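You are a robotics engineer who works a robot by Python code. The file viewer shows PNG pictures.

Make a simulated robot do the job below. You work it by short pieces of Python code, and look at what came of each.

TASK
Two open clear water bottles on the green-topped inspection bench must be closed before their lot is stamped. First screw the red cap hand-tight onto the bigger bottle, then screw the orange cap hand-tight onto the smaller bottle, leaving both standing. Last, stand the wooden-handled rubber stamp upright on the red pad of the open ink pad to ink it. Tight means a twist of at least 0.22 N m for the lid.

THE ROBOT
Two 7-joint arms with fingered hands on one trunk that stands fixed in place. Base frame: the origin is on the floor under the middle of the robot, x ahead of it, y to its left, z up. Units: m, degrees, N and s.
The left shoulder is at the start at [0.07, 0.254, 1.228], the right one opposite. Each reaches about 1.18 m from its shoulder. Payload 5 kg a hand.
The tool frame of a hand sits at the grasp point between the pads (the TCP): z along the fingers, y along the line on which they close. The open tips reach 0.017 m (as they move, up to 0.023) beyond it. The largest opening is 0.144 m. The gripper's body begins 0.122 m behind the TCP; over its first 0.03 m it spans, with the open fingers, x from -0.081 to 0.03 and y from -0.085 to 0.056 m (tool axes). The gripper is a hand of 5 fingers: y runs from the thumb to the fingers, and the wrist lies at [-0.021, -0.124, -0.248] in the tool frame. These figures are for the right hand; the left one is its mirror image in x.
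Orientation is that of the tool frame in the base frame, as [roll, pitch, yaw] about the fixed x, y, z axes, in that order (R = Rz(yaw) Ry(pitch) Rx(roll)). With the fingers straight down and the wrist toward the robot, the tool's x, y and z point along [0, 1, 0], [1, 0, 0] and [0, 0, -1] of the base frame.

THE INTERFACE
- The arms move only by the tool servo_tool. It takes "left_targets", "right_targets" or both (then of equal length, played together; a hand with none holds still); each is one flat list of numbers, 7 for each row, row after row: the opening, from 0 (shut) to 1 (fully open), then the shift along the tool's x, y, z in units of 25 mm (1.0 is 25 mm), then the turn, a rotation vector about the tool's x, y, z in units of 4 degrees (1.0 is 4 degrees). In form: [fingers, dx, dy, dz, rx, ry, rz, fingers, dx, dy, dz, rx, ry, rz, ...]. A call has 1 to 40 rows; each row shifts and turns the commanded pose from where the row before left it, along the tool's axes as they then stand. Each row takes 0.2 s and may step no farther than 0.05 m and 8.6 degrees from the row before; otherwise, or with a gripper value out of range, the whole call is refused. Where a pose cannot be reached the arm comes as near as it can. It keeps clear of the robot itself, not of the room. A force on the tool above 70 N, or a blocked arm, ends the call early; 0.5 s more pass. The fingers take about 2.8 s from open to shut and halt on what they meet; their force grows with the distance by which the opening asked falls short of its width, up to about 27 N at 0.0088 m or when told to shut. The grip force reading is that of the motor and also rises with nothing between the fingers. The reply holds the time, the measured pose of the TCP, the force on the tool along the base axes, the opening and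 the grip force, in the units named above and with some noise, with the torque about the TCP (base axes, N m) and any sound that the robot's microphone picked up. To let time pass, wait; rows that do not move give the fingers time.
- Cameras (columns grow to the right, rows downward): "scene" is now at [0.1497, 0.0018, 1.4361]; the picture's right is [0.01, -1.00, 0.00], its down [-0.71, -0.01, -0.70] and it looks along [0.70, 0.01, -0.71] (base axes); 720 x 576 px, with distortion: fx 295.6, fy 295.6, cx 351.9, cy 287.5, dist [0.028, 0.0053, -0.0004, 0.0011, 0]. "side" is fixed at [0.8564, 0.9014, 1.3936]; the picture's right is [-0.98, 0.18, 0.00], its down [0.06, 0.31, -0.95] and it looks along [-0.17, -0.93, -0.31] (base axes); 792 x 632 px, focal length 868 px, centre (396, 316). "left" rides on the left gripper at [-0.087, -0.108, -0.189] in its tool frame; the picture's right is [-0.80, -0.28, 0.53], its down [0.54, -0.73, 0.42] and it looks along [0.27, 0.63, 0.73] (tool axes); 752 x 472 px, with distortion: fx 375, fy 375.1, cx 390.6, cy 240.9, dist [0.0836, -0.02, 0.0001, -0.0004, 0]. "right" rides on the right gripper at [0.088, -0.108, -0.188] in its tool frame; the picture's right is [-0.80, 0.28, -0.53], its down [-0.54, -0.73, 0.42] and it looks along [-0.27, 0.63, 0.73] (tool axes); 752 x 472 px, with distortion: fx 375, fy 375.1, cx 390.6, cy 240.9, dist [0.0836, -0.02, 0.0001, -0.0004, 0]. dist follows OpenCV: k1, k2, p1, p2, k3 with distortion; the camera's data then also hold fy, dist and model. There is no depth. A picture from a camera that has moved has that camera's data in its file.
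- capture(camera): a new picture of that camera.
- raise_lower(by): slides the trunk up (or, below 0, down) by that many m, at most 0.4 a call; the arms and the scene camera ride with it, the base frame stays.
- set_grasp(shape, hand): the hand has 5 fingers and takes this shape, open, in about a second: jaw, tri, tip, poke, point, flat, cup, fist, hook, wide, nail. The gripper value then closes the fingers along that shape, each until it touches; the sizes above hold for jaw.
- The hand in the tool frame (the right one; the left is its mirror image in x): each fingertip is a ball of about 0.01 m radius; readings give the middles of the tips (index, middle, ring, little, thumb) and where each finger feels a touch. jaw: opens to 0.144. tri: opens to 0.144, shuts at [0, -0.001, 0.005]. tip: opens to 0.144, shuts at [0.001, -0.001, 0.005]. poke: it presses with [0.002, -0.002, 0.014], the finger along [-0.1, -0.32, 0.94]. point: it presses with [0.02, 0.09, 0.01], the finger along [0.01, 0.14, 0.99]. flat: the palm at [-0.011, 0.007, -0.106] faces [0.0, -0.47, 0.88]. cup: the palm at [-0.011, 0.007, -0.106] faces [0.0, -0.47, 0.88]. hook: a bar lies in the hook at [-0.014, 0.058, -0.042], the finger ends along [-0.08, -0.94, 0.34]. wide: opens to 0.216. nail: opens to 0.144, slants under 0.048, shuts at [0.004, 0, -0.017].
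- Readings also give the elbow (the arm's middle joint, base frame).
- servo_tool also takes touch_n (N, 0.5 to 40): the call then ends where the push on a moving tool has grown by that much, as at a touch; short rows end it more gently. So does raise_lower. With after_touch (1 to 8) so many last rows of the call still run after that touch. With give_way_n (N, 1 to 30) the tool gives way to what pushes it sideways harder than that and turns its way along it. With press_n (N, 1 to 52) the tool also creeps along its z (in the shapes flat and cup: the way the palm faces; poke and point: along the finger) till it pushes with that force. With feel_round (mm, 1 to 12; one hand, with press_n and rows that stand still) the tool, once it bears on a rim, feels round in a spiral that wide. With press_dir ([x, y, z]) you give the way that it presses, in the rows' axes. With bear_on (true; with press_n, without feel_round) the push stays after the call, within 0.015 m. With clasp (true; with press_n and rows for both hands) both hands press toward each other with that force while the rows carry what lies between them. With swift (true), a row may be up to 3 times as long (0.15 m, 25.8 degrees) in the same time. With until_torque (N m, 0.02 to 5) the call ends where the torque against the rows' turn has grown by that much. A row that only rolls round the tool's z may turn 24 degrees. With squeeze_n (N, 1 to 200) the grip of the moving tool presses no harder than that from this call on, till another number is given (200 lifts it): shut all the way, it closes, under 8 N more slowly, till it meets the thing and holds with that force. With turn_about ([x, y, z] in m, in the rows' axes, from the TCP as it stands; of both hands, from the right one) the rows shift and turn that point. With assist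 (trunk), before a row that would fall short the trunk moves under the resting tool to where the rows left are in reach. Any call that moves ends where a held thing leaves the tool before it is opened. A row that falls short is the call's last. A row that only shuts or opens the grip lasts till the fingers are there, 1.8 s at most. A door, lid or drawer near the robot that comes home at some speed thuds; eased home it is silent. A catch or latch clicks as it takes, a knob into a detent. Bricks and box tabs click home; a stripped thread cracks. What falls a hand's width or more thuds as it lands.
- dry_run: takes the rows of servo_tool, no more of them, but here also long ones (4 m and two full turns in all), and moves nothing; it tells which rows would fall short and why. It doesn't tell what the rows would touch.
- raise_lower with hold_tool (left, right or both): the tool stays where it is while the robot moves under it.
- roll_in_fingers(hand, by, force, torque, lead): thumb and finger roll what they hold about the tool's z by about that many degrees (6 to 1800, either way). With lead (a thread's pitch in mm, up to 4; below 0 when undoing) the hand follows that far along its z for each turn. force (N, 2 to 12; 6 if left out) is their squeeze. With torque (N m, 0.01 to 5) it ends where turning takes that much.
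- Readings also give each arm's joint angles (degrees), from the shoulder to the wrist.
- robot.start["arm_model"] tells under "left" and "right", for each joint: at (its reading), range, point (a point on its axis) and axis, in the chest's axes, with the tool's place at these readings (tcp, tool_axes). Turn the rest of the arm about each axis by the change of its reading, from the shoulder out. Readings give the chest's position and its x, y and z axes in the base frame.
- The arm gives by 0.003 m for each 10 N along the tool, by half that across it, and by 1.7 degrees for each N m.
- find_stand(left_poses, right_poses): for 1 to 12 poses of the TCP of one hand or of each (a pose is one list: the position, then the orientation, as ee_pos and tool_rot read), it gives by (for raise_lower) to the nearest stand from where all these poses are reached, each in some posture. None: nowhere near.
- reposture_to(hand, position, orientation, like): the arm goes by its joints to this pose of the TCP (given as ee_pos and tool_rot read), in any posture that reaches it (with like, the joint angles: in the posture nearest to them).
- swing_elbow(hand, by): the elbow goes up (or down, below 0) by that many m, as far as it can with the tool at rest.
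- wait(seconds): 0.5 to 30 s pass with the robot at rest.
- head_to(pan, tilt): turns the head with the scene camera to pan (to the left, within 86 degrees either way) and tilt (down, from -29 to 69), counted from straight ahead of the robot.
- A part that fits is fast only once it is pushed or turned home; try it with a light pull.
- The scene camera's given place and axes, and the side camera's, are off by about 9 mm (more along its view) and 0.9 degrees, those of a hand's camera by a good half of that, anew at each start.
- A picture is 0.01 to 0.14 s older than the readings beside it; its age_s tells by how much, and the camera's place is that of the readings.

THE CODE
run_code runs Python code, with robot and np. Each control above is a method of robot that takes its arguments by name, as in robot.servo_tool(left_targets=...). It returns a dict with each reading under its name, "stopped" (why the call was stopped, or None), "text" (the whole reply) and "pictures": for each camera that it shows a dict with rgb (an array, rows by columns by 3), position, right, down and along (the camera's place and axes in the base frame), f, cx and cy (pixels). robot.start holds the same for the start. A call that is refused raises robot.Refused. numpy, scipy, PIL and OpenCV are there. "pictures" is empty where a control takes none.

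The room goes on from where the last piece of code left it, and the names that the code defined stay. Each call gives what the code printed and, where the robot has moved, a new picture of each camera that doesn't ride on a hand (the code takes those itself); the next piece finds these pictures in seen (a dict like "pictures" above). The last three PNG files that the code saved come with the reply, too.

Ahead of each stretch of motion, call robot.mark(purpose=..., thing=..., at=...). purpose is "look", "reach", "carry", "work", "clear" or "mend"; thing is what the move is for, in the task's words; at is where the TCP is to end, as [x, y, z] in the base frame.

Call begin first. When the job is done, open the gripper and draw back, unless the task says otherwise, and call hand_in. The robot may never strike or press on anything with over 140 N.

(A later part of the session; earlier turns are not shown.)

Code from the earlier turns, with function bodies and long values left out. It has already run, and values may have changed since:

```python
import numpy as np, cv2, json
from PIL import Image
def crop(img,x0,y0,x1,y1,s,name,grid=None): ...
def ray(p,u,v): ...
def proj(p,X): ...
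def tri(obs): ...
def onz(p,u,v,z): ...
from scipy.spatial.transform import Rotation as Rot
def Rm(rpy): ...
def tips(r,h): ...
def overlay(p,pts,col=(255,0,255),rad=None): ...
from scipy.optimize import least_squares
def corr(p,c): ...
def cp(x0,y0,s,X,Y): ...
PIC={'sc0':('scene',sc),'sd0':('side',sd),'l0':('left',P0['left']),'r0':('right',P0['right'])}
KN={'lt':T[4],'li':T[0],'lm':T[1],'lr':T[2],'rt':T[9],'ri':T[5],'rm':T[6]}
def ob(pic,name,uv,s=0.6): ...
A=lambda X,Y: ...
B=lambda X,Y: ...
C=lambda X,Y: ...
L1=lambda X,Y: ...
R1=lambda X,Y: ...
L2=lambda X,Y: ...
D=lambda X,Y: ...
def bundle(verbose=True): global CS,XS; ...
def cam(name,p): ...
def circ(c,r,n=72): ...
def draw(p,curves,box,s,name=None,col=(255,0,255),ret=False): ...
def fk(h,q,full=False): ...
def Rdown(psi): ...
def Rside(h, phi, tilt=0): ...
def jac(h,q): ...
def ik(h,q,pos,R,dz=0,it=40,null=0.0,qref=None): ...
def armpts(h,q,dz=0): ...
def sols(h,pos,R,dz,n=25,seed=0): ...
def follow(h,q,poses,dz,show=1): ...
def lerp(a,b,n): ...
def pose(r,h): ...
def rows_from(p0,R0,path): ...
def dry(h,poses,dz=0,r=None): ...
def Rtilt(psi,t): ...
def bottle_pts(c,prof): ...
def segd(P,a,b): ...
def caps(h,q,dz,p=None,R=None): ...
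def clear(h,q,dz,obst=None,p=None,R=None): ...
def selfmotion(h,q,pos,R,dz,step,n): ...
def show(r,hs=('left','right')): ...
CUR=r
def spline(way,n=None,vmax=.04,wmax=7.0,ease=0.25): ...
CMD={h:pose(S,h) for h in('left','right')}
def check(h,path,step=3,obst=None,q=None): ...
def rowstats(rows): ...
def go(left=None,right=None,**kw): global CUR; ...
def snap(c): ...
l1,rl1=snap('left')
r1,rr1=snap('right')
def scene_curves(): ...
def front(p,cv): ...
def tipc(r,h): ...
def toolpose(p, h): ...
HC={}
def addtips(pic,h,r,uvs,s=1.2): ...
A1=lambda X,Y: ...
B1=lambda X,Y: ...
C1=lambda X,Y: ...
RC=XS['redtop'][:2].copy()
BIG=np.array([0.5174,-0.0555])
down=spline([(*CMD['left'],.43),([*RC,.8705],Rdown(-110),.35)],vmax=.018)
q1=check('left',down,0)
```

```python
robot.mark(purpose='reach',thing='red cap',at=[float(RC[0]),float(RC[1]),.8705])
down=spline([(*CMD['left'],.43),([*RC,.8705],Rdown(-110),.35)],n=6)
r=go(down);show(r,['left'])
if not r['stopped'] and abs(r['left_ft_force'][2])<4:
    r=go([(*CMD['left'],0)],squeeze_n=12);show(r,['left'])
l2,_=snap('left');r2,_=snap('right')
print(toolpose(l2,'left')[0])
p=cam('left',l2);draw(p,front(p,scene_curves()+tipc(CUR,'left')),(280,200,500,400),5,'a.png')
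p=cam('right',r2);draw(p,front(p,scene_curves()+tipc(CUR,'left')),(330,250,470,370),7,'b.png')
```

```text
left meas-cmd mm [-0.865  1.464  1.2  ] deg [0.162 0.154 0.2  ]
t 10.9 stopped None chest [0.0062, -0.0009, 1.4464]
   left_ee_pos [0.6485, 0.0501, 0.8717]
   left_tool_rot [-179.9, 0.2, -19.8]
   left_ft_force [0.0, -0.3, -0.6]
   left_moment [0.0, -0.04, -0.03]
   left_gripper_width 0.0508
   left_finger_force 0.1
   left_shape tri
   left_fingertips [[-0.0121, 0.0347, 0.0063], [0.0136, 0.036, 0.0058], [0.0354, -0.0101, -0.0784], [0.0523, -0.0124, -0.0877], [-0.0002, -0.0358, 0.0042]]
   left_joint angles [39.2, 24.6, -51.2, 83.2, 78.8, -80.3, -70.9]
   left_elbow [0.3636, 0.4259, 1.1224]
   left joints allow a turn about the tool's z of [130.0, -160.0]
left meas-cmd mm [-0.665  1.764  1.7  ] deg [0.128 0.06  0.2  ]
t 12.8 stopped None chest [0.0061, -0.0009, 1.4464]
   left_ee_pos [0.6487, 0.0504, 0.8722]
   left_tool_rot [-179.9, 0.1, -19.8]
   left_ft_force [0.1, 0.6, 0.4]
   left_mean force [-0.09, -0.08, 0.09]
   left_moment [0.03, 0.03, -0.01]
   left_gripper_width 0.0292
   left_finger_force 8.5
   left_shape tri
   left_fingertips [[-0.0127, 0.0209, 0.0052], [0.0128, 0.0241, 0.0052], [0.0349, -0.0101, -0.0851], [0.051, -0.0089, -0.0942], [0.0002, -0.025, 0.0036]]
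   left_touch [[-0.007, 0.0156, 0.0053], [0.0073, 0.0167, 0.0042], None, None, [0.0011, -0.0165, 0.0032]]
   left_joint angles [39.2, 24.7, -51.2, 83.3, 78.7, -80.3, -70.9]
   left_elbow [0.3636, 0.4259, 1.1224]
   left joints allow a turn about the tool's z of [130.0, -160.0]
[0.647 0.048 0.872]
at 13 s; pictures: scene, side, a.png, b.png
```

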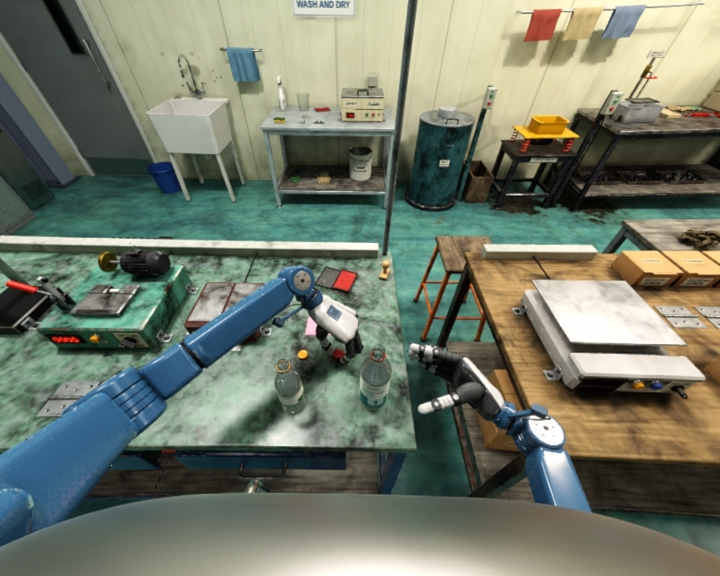

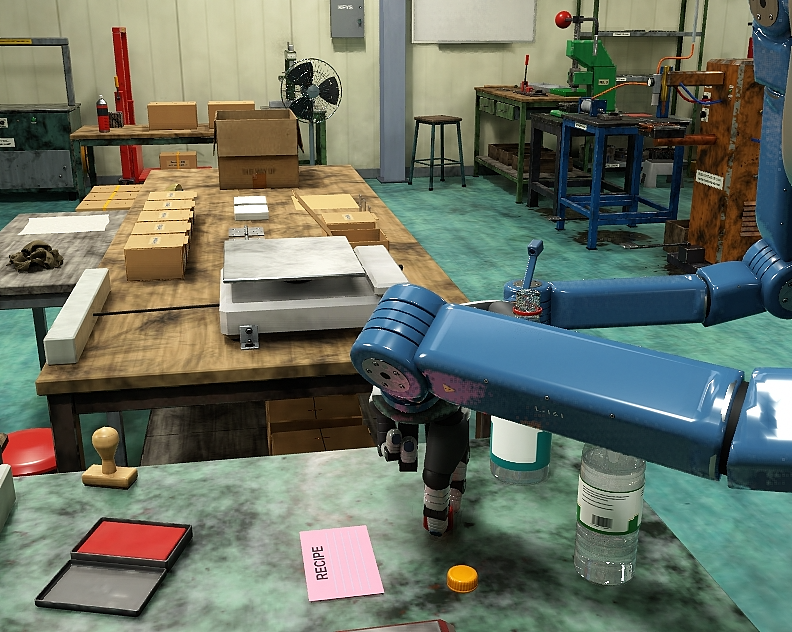

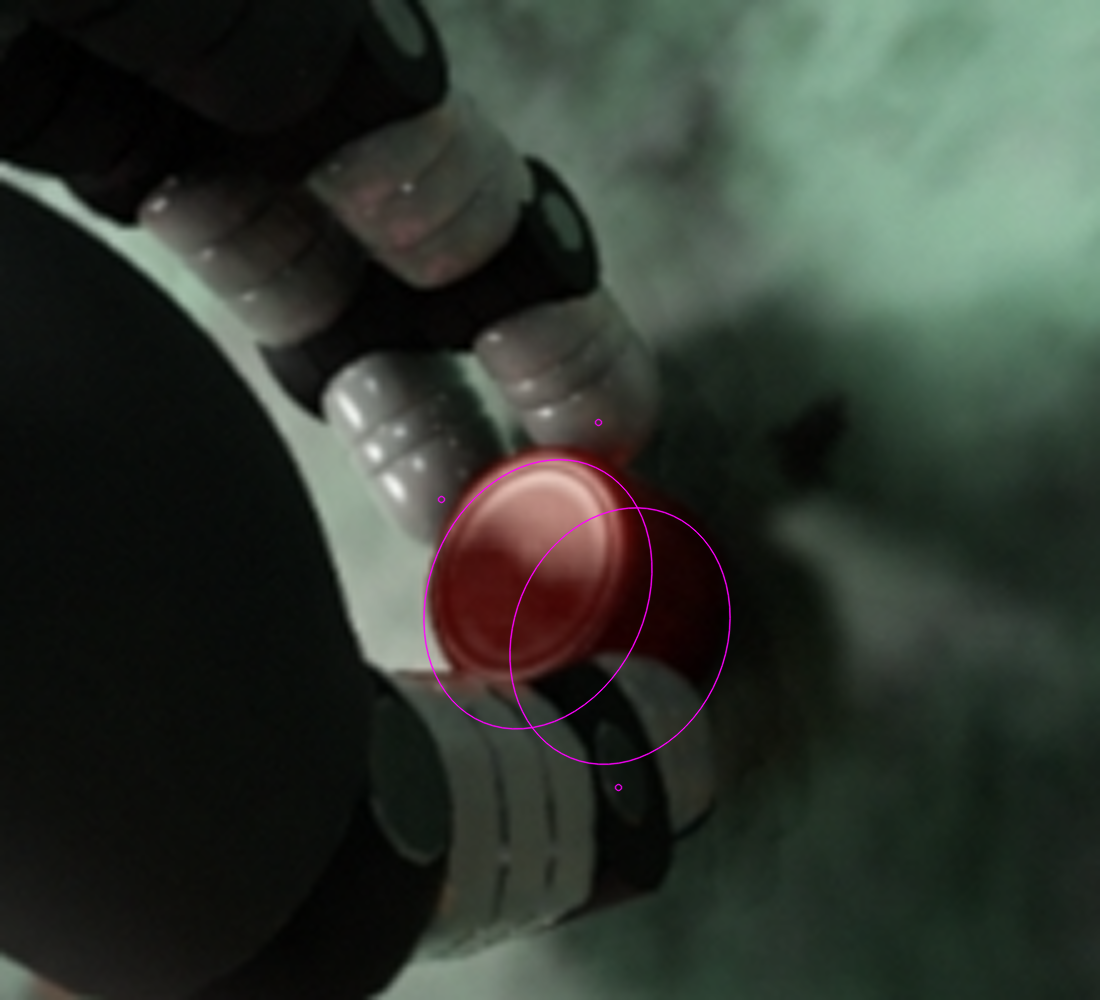

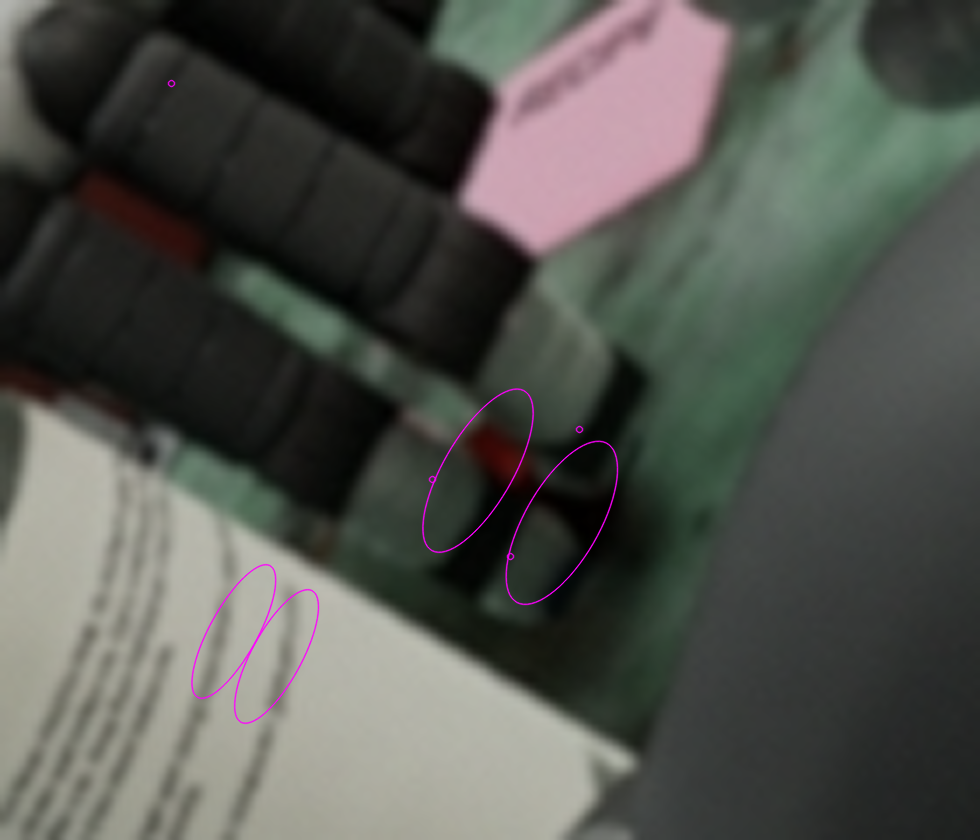

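```python
w=[(*CMD['left'],0),([RC[0]-.003,RC[1],.99],Rdown(-103),0),([.607,.018,1.115],Rdown(-62),0),([.55,-.03,1.134],Rdown(-30),0),([BIG[0]+.001,BIG[1]-.001,1.123],Rdown(-15),0)]
pl_=spline(w,vmax=.036,wmax=6.8);n=len(pl_)
pr_=spline([(*CMD['right'],1),([.518,-.10,.975],Rside('right',90),.93),([.518,-.0525,.975],Rside('right',90),.72)],n=n-6)
pr_=[(*CMD['right'],1)]*6+pr_
check('left',pl_,4);check('right',pr_,6)
print(rowstats(rows_from(*CMD['left'],pl_)),rowstats(rows_from(*CMD['right'],pr_)))
t=robot.dry_run(left_targets=rows_from(*CMD['left'],pl_),right_targets=rows_from(*CMD['right'],pr_))['text'];print(t)
if t.startswith('every row'):
    robot.mark(purpose='carry',thing='red cap',at=[float(BIG[0]),float(BIG[1]),1.123])
    r=go(pl_,pr_);show(r)
    l3,_=snap('left');r3,_=snap('right')
    p=cam('left',l3);draw(p,front(p,scene_curves()+tipc(CUR,'left')),(260,160,600,460),4,'a.png')
    p=cam('right',r3);draw(p,front(p,scene_curves()+tipc(CUR,'left')+tipc(CUR,'right')),(0,0,752,472),2,'b.png')
```

```text
0 [0.649 0.049 0.881] 0.0 [ 40  24 -51  83  79 -81 -70] 0.0 elb [0.367 0.422 1.124] 0.071 ('cam', 'small')
4 [0.645 0.048 1.006] 0.0 [ 43  28 -47  96  79 -84 -51] 0.0 elb [0.378 0.451 1.152] 0.098 ('palm', 'big')
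8 [0.62  0.029 1.097] 0.0 [ 43  30 -44 113  66 -82 -14] 0.0 elb [0.373 0.469 1.16 ] 0.121 ('palm', 'big')
12 [ 0.585 -0.001  1.127] 0.0 [ 42  27 -46 125  46 -90  20] 0.0 elb [0.375 0.443 1.144] 0.12 ('palm', 'big')
16 [ 0.532 -0.046  1.129] 0.0 [  41   17  -54  132   23 -110   49] 0.0 elb [0.385 0.362 1.115] 0.096 ('palm', 'big')
18 [ 0.518 -0.057  1.123] 0.0 [  40   14  -57  132   18 -114   54] 0.0 elb [0.383 0.339 1.107] 0.087 ('palm', 'big')
left worst (np.float64(0.071), 'cam', 'small')
0 [ 0.518 -0.165  0.975] 1 [-17  12  10 104 105 -59  -2] 0.0 elb [-0.034 -0.357  1.   ] 0.127 ('palm', 'big')
6 [ 0.518 -0.162  0.975] 1.0 [-17  12  10 104 105 -59  -2] 0.0 elb [-0.034 -0.355  1.   ] 0.124 ('palm', 'big')
12 [ 0.518 -0.104  0.975] 0.94 [-18   9   5 106 100 -55  -1] 0.0 elb [-0.037 -0.327  0.995] 0.066 ('palm', 'big')
18 [ 0.518 -0.052  0.975] 0.72 [-18   6   1 107  96 -52  -1] 0.0 elb [-0.038 -0.301  0.992] 0.016 ('palm', 'big')
right worst (np.float64(0.016), 'palm', 'big')
(19, np.float64(0.03521905977352698), np.float64(6.6525503024142045)) (19, np.float64(0.010494542629426132), np.float64(2.0489290260861863e-14))
every row is in reach
left fingertips at the last pose, as now bent (base frame): [[0.535, -0.074, 1.119], [0.543, -0.05, 1.119], [0.516, -0.021, 1.209], [0.52, -0.005, 1.218], [0.493, -0.05, 1.12]]
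right fingertips at the last pose, as now bent (base frame): [[0.599, -0.047, 0.984], [0.6, -0.047, 0.959], [0.601, -0.053, 0.936], [0.598, -0.08, 0.914], [0.435, -0.049, 0.975]]
left meas-cmd mm [-1.8 -0.2  1.3] deg [ 0.309 -0.393  0.199]
right meas-cmd mm [-0.6  1.2 -0.1] deg [-0.038 -0.092 -0.   ]
t 17.1 stopped None chest [0.0054, -0.001, 1.448]
   left_ee_pos [0.5166, -0.0567, 1.1243]
   left_tool_rot [179.7, -0.4, 75.2]
   left_ft_force [-0.8, 0.3, 0.2]
   left_moment [0.04, -0.01, -0.01]
   left_gripper_width 0.0267
   left_finger_force 11.9
   left_shape tri
   left_fingertips [[-0.0119, 0.021, 0.0054], [0.0119, 0.0224, 0.0044], [0.0361, -0.0061, -0.0921], [0.0526, -0.0083, -0.0998], [-0.001, -0.0243, 0.0043]]
   left_touch [[-0.0075, 0.0146, 0.0048], [0.0083, 0.0172, 0.0043], None, None, [0.0016, -0.0161, 0.0032]]
   left_joint angles [39.6, 13.5, -56.8, 133.2, 16.1, -115.0, 53.8]
   left_elbow [0.3792, 0.3342, 1.1032]
   left joints allow a turn about the tool's z of [260.0, 0.0]
   right_ee_pos [0.5174, -0.0513, 0.9749]
   right_tool_rot [112.6, -89.9, 157.4]
   right_ft_force [0.6, -0.5, -0.2]
   right_moment [-0.02, 0.02, 0.0]
   right_gripper_width 0.1075
   right_finger_force 6.5
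   right_shape jaw
   right_fingertips [[0.0079, 0.0612, 0.0055], [-0.0145, 0.0639, 0.0063], [-0.039, 0.0638, -0.0007], [-0.0616, 0.0655, -0.0203], [0.0006, -0.0624, 0.0042]]
   right_joint angles [-18.0, 11.5, -3.6, 107.6, 101.2, -46.1, -2.1]
   right_elbow [-0.0408, -0.3454, 1.0014]
   right joints allow a turn about the tool's z of [170.0, -170.0]
at 17 s; pictures: scene, side, a.png, b.png
```

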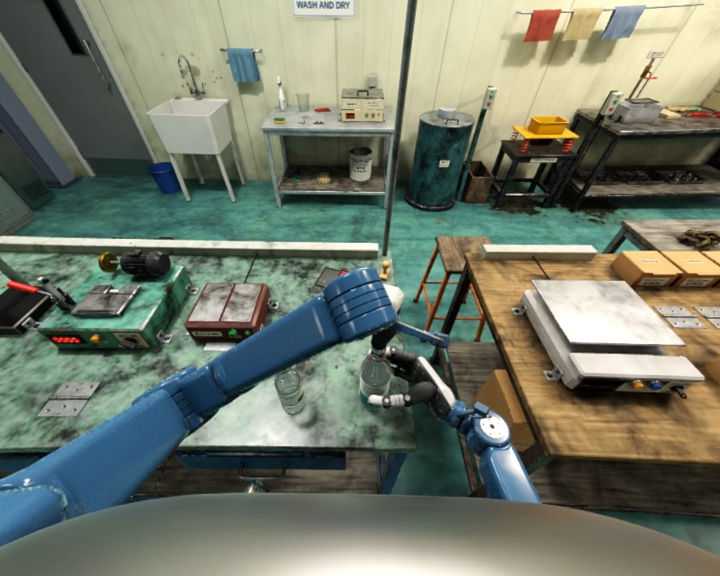

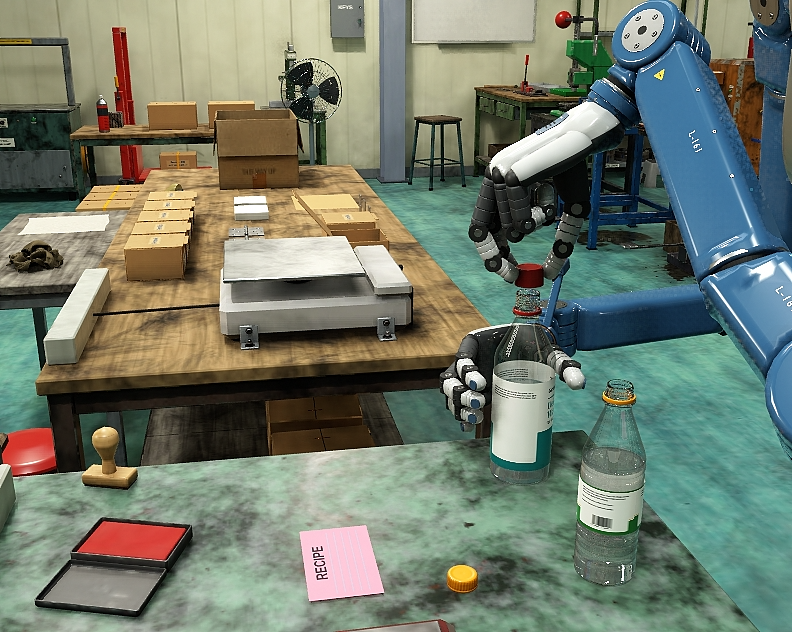

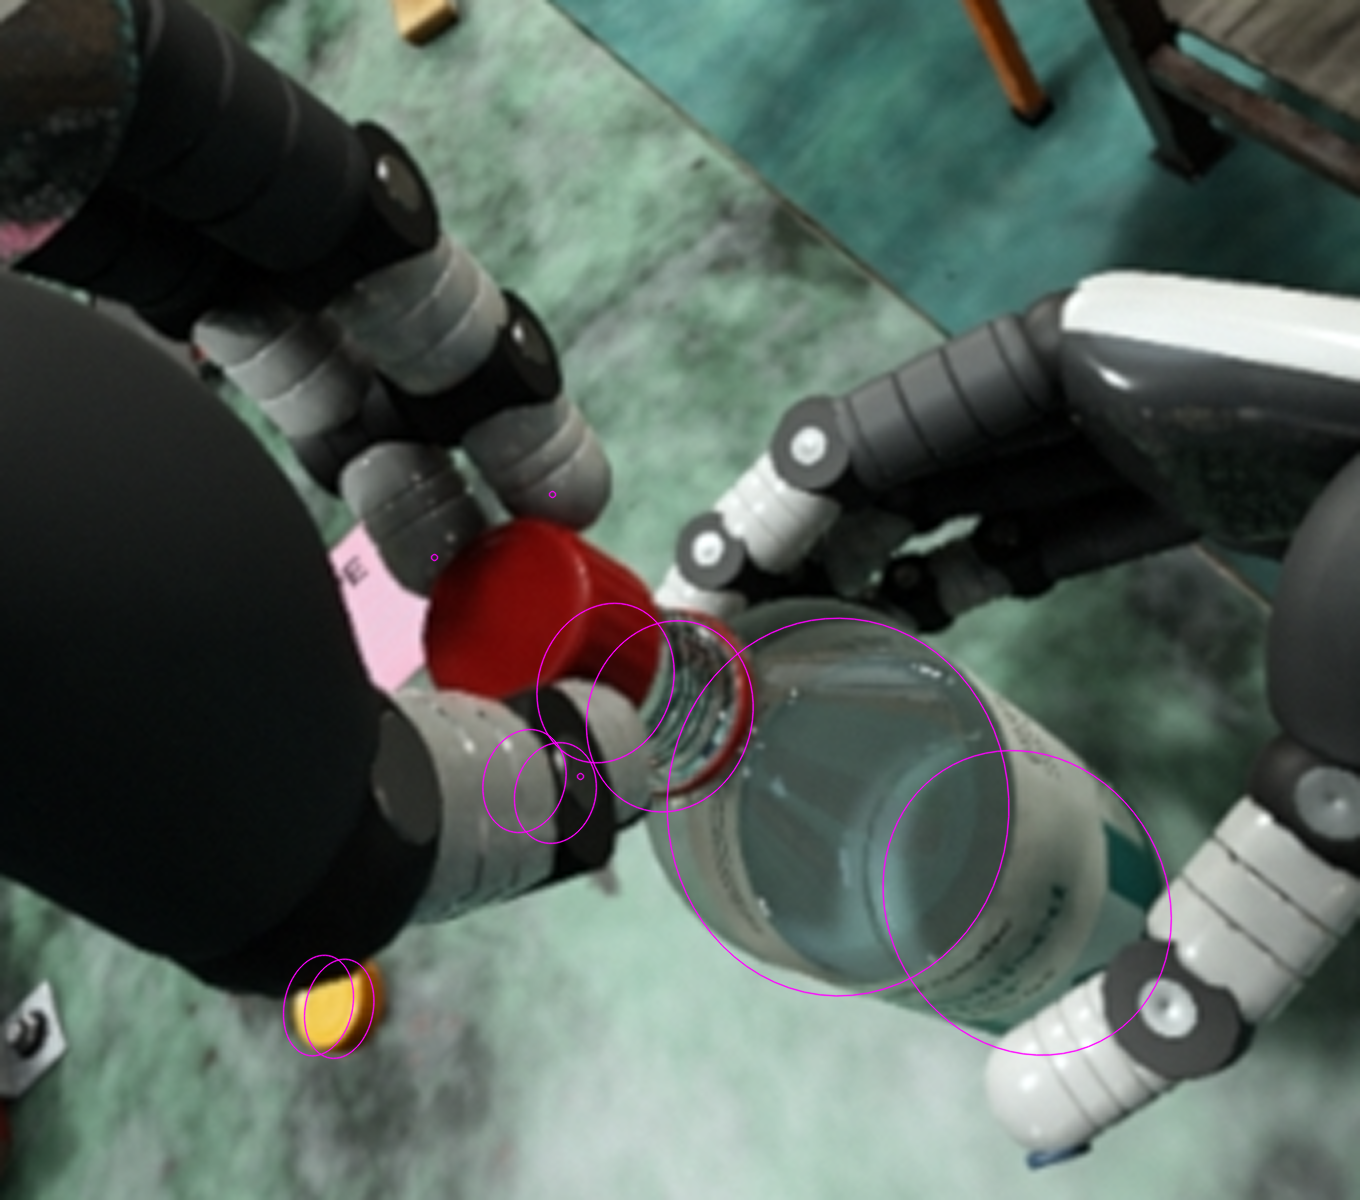

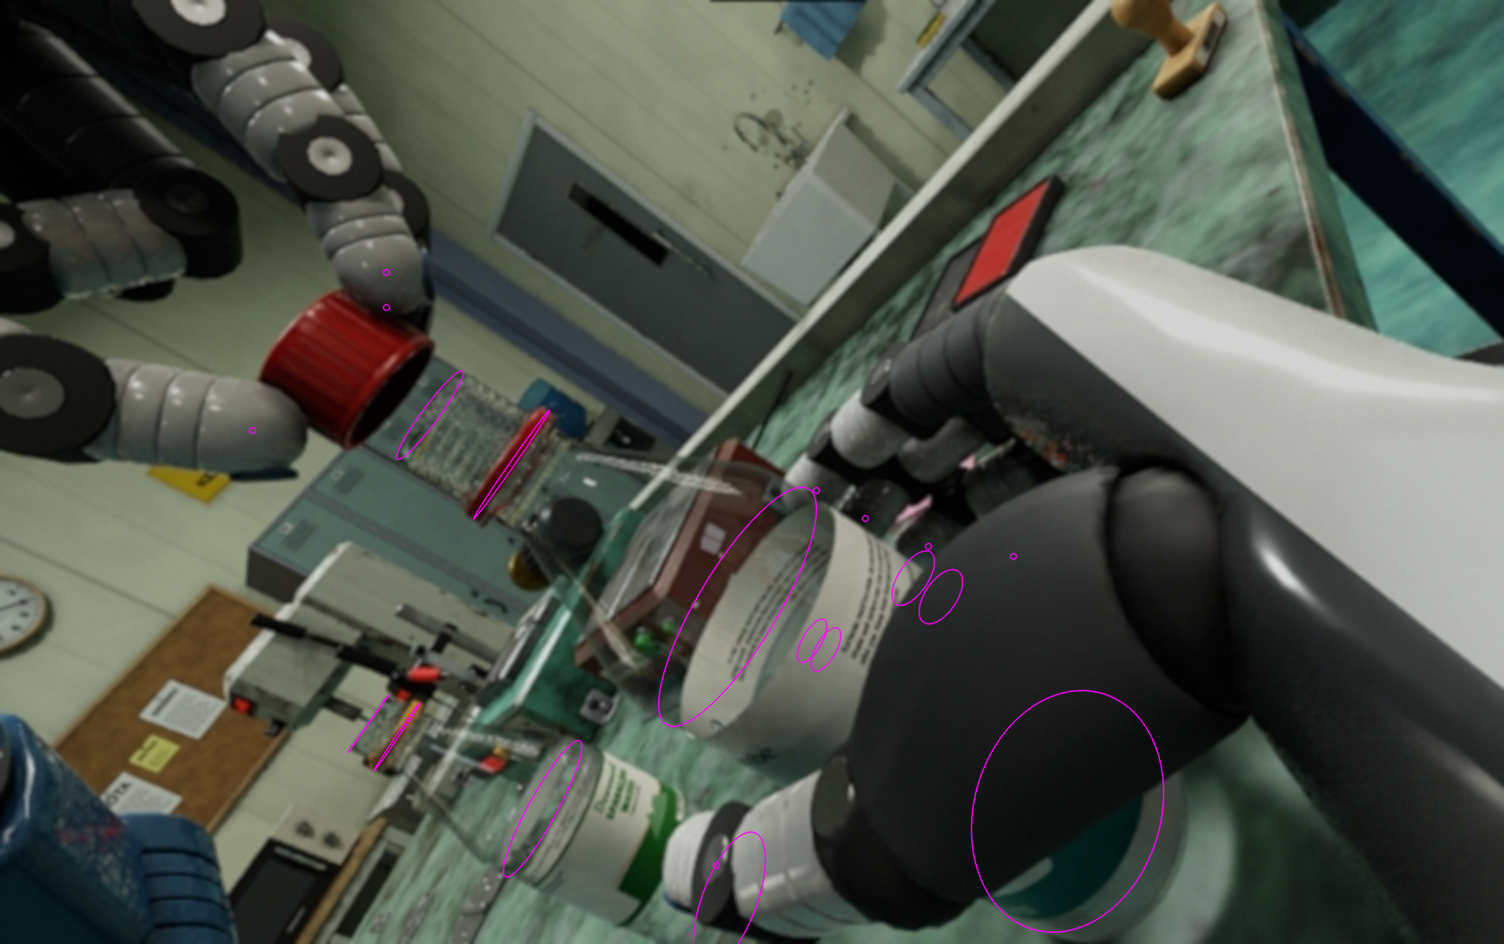

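```python
sdA,_=snap('side')
robot.mark(purpose='reach',thing='bigger bottle',at=[.518,-.0525,.975])
r=go(right=[(*CMD['right'],0)]*3,squeeze_n=10);show(r)
l4,_=snap('left');r4,_=snap('right');sd4,_=snap('side')
crop(r4['rgb'],110,120,310,290,6,'a.png',10)
crop(l4['rgb'],350,270,470,380,9,'b.png',10)
im=np.hstack([cv2.resize(p['rgb'][240:500,470:600],None,fx=5,fy=5,interpolation=cv2.INTER_CUBIC) for p in(sdA,sd4)]);Image.fromarray(im).save('c.png')
```

```text
right meas-cmd mm [-0.9  1.5 -0.3] deg [-0.038 -0.092 -0.   ]
t 19.6 stopped None chest [0.0054, -0.0008, 1.448]
   left_ee_pos [0.5168, -0.0564, 1.1244]
   left_tool_rot [179.9, -0.3, 75.0]
   left_ft_force [0.1, 0.5, 0.4]
   left_mean force [-0.21, 0.07, -0.09]
   left_moment [-0.02, -0.01, -0.03]
   left_gripper_width 0.0267
   left_finger_force 12.0
   left_shape tri
   left_fingertips [[-0.0119, 0.021, 0.0054], [0.0119, 0.0224, 0.0044], [0.0361, -0.0061, -0.0921], [0.0526, -0.0083, -0.0998], [-0.001, -0.0243, 0.0043]]
   left_touch [[-0.0068, 0.0146, 0.0051], [0.0077, 0.0173, 0.0039], None, None, [0.0014, -0.016, 0.0035]]
   left_joint angles [39.6, 13.5, -56.7, 133.1, 16.2, -115.0, 53.6]
   left_elbow [0.3792, 0.3342, 1.1032]
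   right_ee_pos [0.5171, -0.051, 0.9747]
   right_tool_rot [112.6, -89.9, 157.4]
   right_ft_force [-0.9, 1.4, -0.5]
   right_mean force [0.12, 0.23, 0.15]
   right_moment [-0.02, 0.01, 0.05]
   right_gripper_width 0.0672
   right_finger_force 9.9
   right_shape jaw
   right_fingertips [[0.0077, 0.0418, 0.0041], [-0.0157, 0.0432, 0.006], [-0.0394, 0.0441, -0.0001], [-0.0608, 0.0427, -0.0165], [-0.0005, -0.0472, 0.0037]]
   right_touch [[0.0077, 0.0342, 0.0051], [-0.0163, 0.0345, 0.0056], [-0.0382, 0.0351, 0.0002], None, [-0.0001, -0.0383, 0.0036]]
   right_joint angles [-18.0, 11.5, -3.6, 107.6, 101.2, -46.1, -2.1]
   right_elbow [-0.0398, -0.3444, 0.9994]
   right joints allow a turn about the tool's z of [170.0, -170.0]
at 20 s; pictures: scene, side, a.png, b.png, c.png
```

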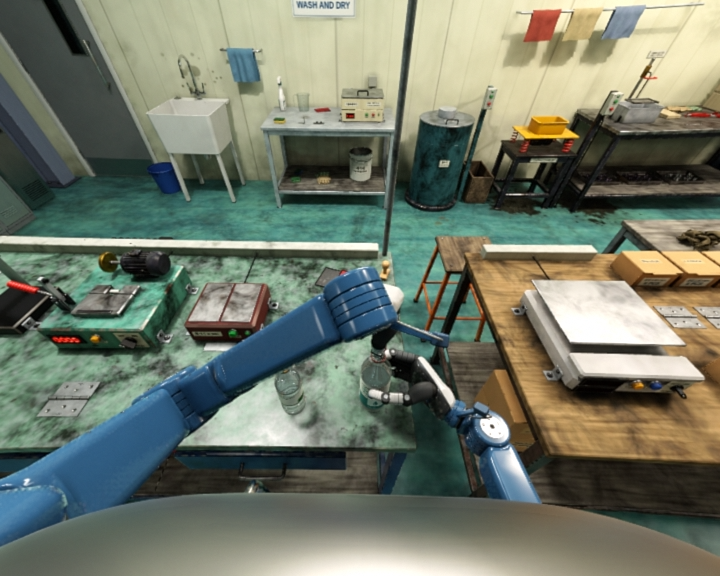

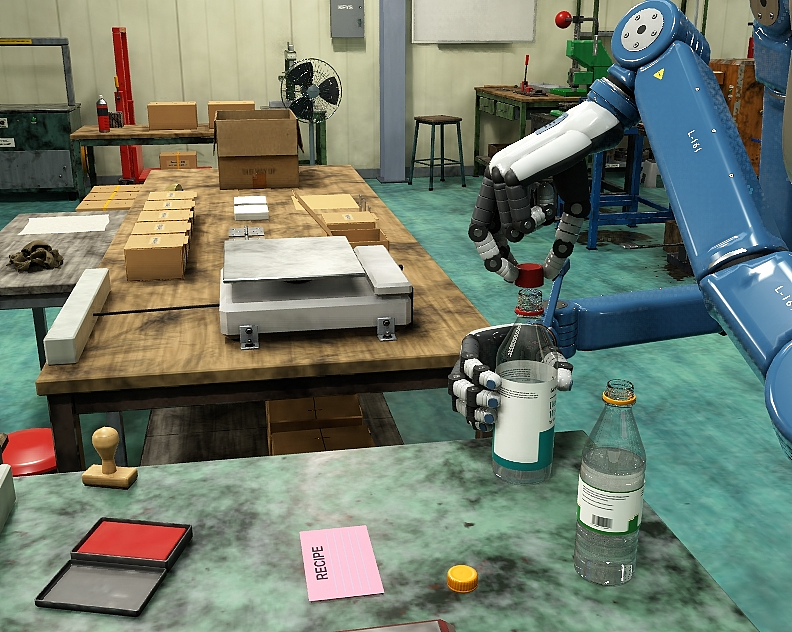

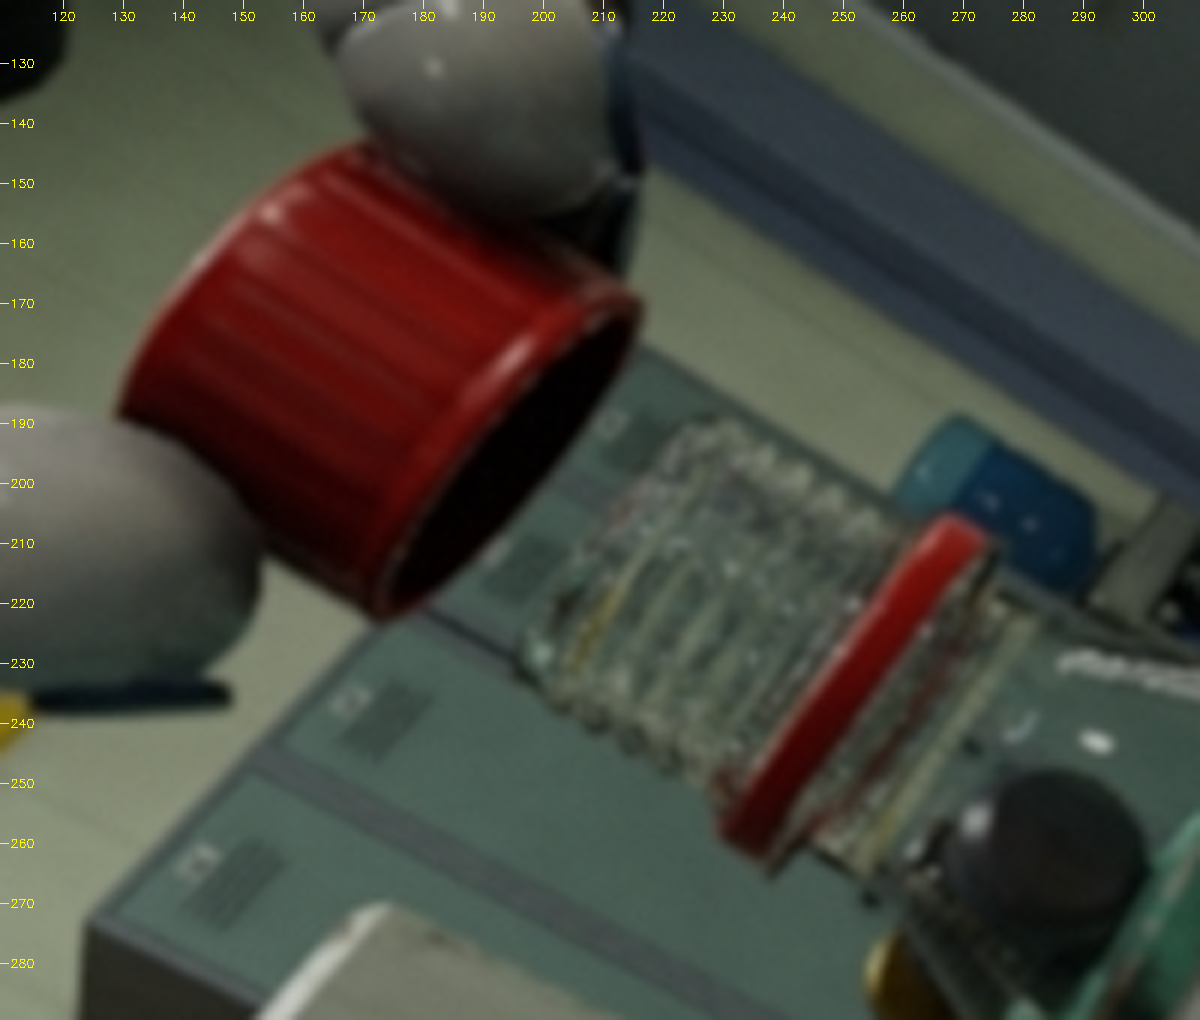

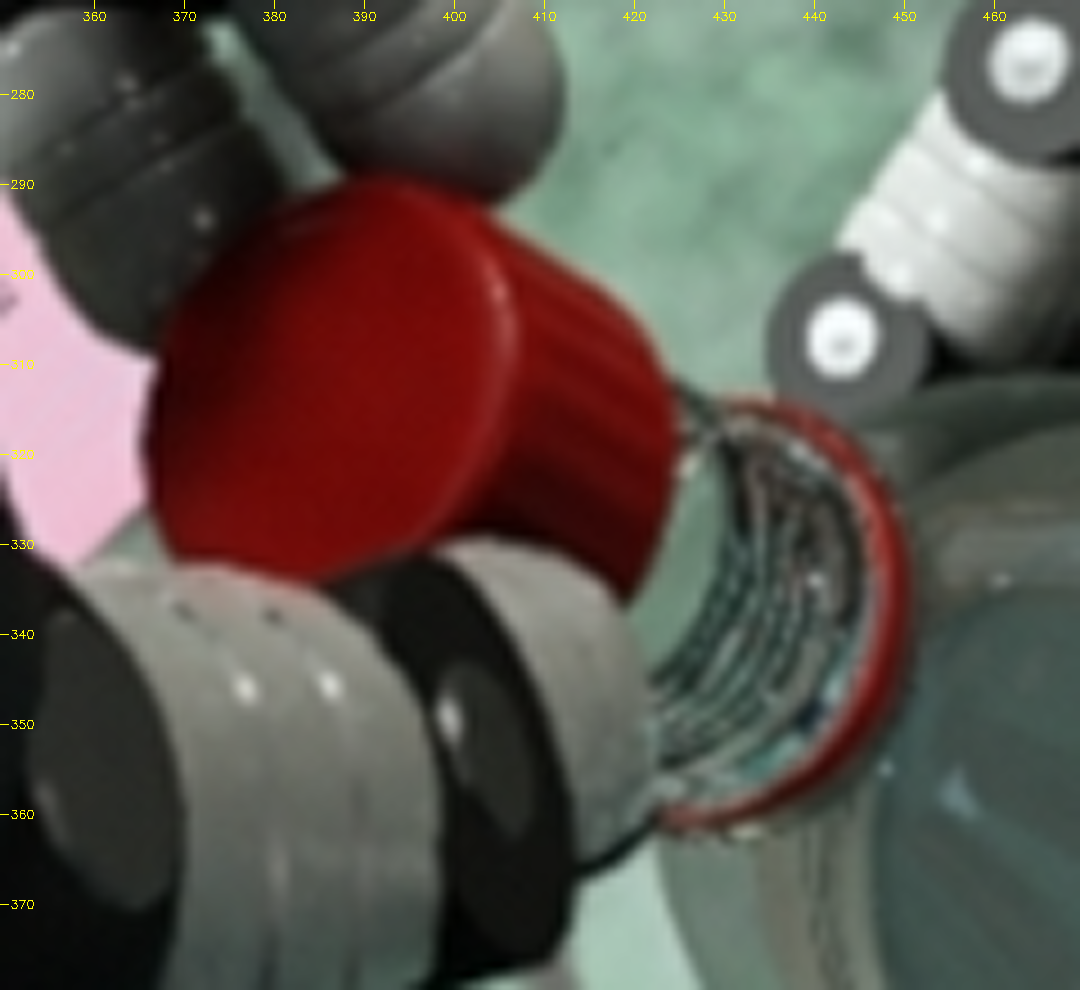

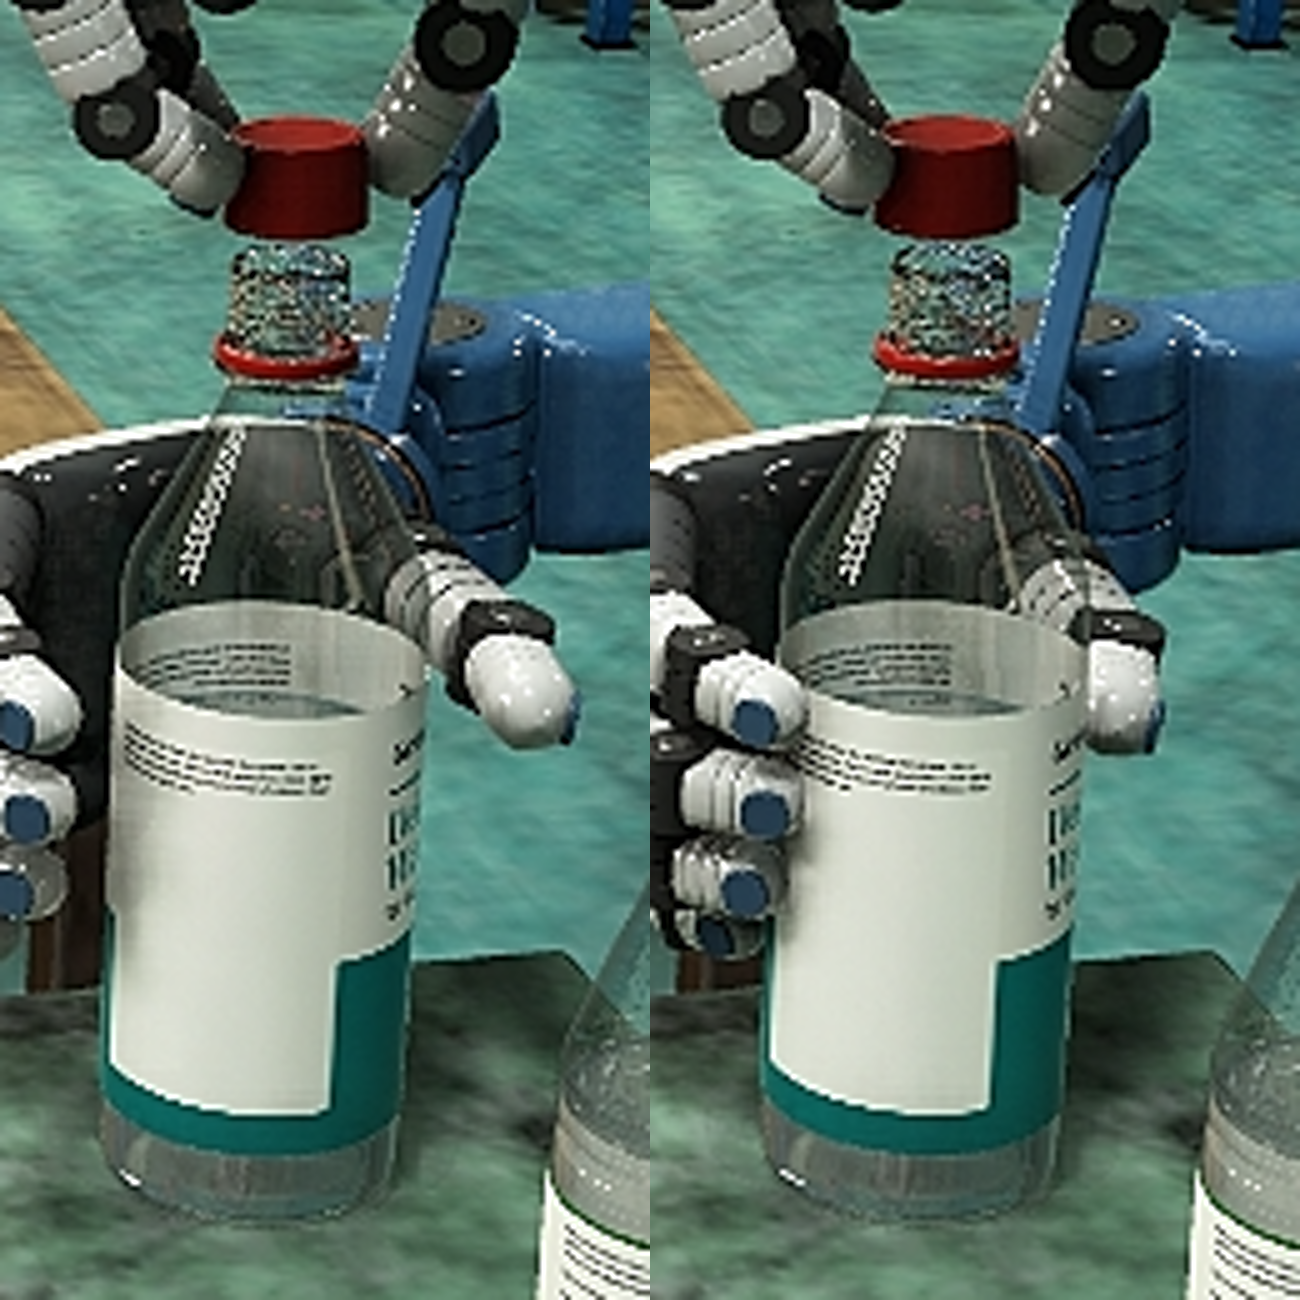

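```python
from scipy.spatial import ConvexHull
from scipy.ndimage import map_coordinates, gaussian_filter
def rev(c,tilt,prof,n=48):
    R=Rot.from_rotvec([tilt[0],tilt[1],0]).as_matrix()
    return np.vstack([circ([0,0,z],r,n+1)[:-1] for z,r in prof])@R.T+c
def hull(p,X):
    q=proj(p,X);H=ConvexHull(q);return q[H.vertices],H.equations
def sdist(p,X,uv):
    E=hull(p,X)[1];return (np.asarray(uv)@E[:,:2].T+E[:,2]).max(1)
def capprof(rb,rt,h): return [(0,rb),(.0015,rb),(h-.002,rt),(h-.0006,rt-.0007),(h,rt-.002)]
def ringprof(r,h=.003): return [(-h/2,r-.0004),(0,r),(h/2,r-.0004)]
def drawh(p,Xs,box,s,name,pts=None):
    x0,y0,x1,y1=box
    im=cv2.resize(p['rgb'][y0:y1,x0:x1],None,fx=s,fy=s,interpolation=cv2.INTER_CUBIC).copy()
    for X in Xs:
        q=(hull(p,X)[0]-[x0,y0]+.5)*s-.5;cv2.polylines(im,[np.round(q*16).astype(np.int32)],True,(0,255,255),1,cv2.LINE_AA,4)
    if pts is not None:
        for q in (np.array(pts)-[x0,y0]+.5)*s-.5: cv2.circle(im,(int(q[0]),int(q[1])),3,(255,255,0),1)
    if name: Image.fromarray(im).save(name)
    return im
Ra=lambda L:np.array([cp(110,120,6,*x) for x in L]);La=lambda L:np.array([cp(350,270,9,*x) for x in L]);Sa=lambda L:np.array([cp(470,240,5,x[0]-650,x[1]) for x in L])
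E_cap={'r':Ra([(117,405),(140,345),(200,250),(260,190),(330,148),(590,268),(642,305),(625,372),(560,470),(490,550),(420,608),(380,620),(330,596),(280,566)]),
 'l':La([(140,440),(147,385),(150,510),(168,552),(385,173),(440,183),(520,222),(590,275),(640,320),(668,370),(677,440),(665,520),(640,585)]),
 's':Sa([(950,116),(915,120),(990,122),(1018,190),(1019,220),(875,222),(945,239),(900,234),(995,235)])}
E_ring={'r':Ra([(950,513),(985,535),(720,830),(760,862),(790,727),(850,640),(900,565)]),
 'l':La([(740,397),(800,405),(850,440),(890,505),(910,600),(895,690),(850,760),(790,808),(730,830),(680,833)]),
 's':Sa([(873,352),(1019,356),(945,377),(900,371),(995,372)])}
pp={'r':cam('right',r4),'l':cam('left',l4),'s':cam('side',sd4)}
def shifted(p,d):
    q=dict(p);q['position']=p['position']+d;return q
def fitpair(pp,E_cap,E_ring,c0,g0,dims,wt={'r':.5,'l':.5,'s':.4}):
    ks=list(pp)
    def res(x):
        cap=rev(x[:3],x[3:5],capprof(*x[5:8]));ring=rev(x[8:11],[0,0],ringprof(x[11]));out=[]
        for i,k in enumerate(ks):
            p=shifted(pp[k],x[12+3*i:15+3*i])
            if k in E_cap: out+=list(sdist(p,cap,E_cap[k])/wt[k])
            if k in E_ring: out+=list(sdist(p,ring,E_ring[k])/wt[k])
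        return np.r_[out,x[12:]/.0015,(x[[5,6,7,11]]-dims)/.0007,x[3:5]/.1]
    s=least_squares(res,np.r_[c0,0,0,dims[:3],g0,dims[3],np.zeros(3*len(ks))],x_scale=.001,diff_step=None,loss='soft_l1');x=s.x
    Cv=np.linalg.inv(s.jac.T@s.jac);Dm=np.zeros((3,len(x)));Dm[:,8:11]=np.eye(3);Dm[:,:3]=-np.eye(3)
    print('cap bottom',x[:3].round(4),'tilt deg',np.degrees(x[3:5]),'+-',np.degrees(np.sqrt(np.diag(Cv)[3:5])),'dims mm',x[[5,6,7,11]]*1000)
    print('ring',x[8:11].round(4),'ring-cap mm',(x[8:11]-x[:3])*1000,'+-',np.sqrt(np.diag(Dm@Cv@Dm.T))*1000,'cam shifts',x[12:]*1000,'rms',np.sqrt(np.mean(s.fun**2)))
    return x,{k:shifted(pp[k],x[12+3*i:15+3*i]) for i,k in enumerate(ks)}
np.set_printoptions(precision=4)
x,pq=fitpair(pp,E_cap,E_ring,[.517,-.056,1.104],[.515,-.055,1.071],np.array([.0172,.0165,.020,.017]))
Xs=[rev(x[:3],x[3:5],capprof(*x[5:8])),rev(x[8:11],[0,0],ringprof(x[11])),rev(x[8:11],[0,0],[(0,.0137),(.0225,.0137)])]
drawh(pq['r'],Xs,(110,120,310,290),5,'a.png',np.vstack([E_cap['r'],E_ring['r']]));drawh(pq['l'],Xs,(350,270,470,380),8,'b.png',np.vstack([E_cap['l'],E_ring['l']]));drawh(pq['s'],Xs,(495,250,565,330),11,'c.png',np.vstack([E_cap['s'],E_ring['s']]))
```

```text
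cap bottom [ 0.5179 -0.0552  1.1043] tilt deg [-1.6129  2.8472] +- [0.9428 0.8446] dims mm [16.8989 16.843  20.8178 17.7113]
ring [ 0.5161 -0.055   1.0718] ring-cap mm [ -1.8881   0.1914 -32.4566] +- [0.373  0.3206 0.3244] cam shifts [ 0.9349 -0.7076 -0.3236 -1.3959  1.5432  0.4301  0.2312 -0.4552 -0.0973] rms 0.7253748148428253
at 20 s; pictures: a.png, b.png, c.png
```

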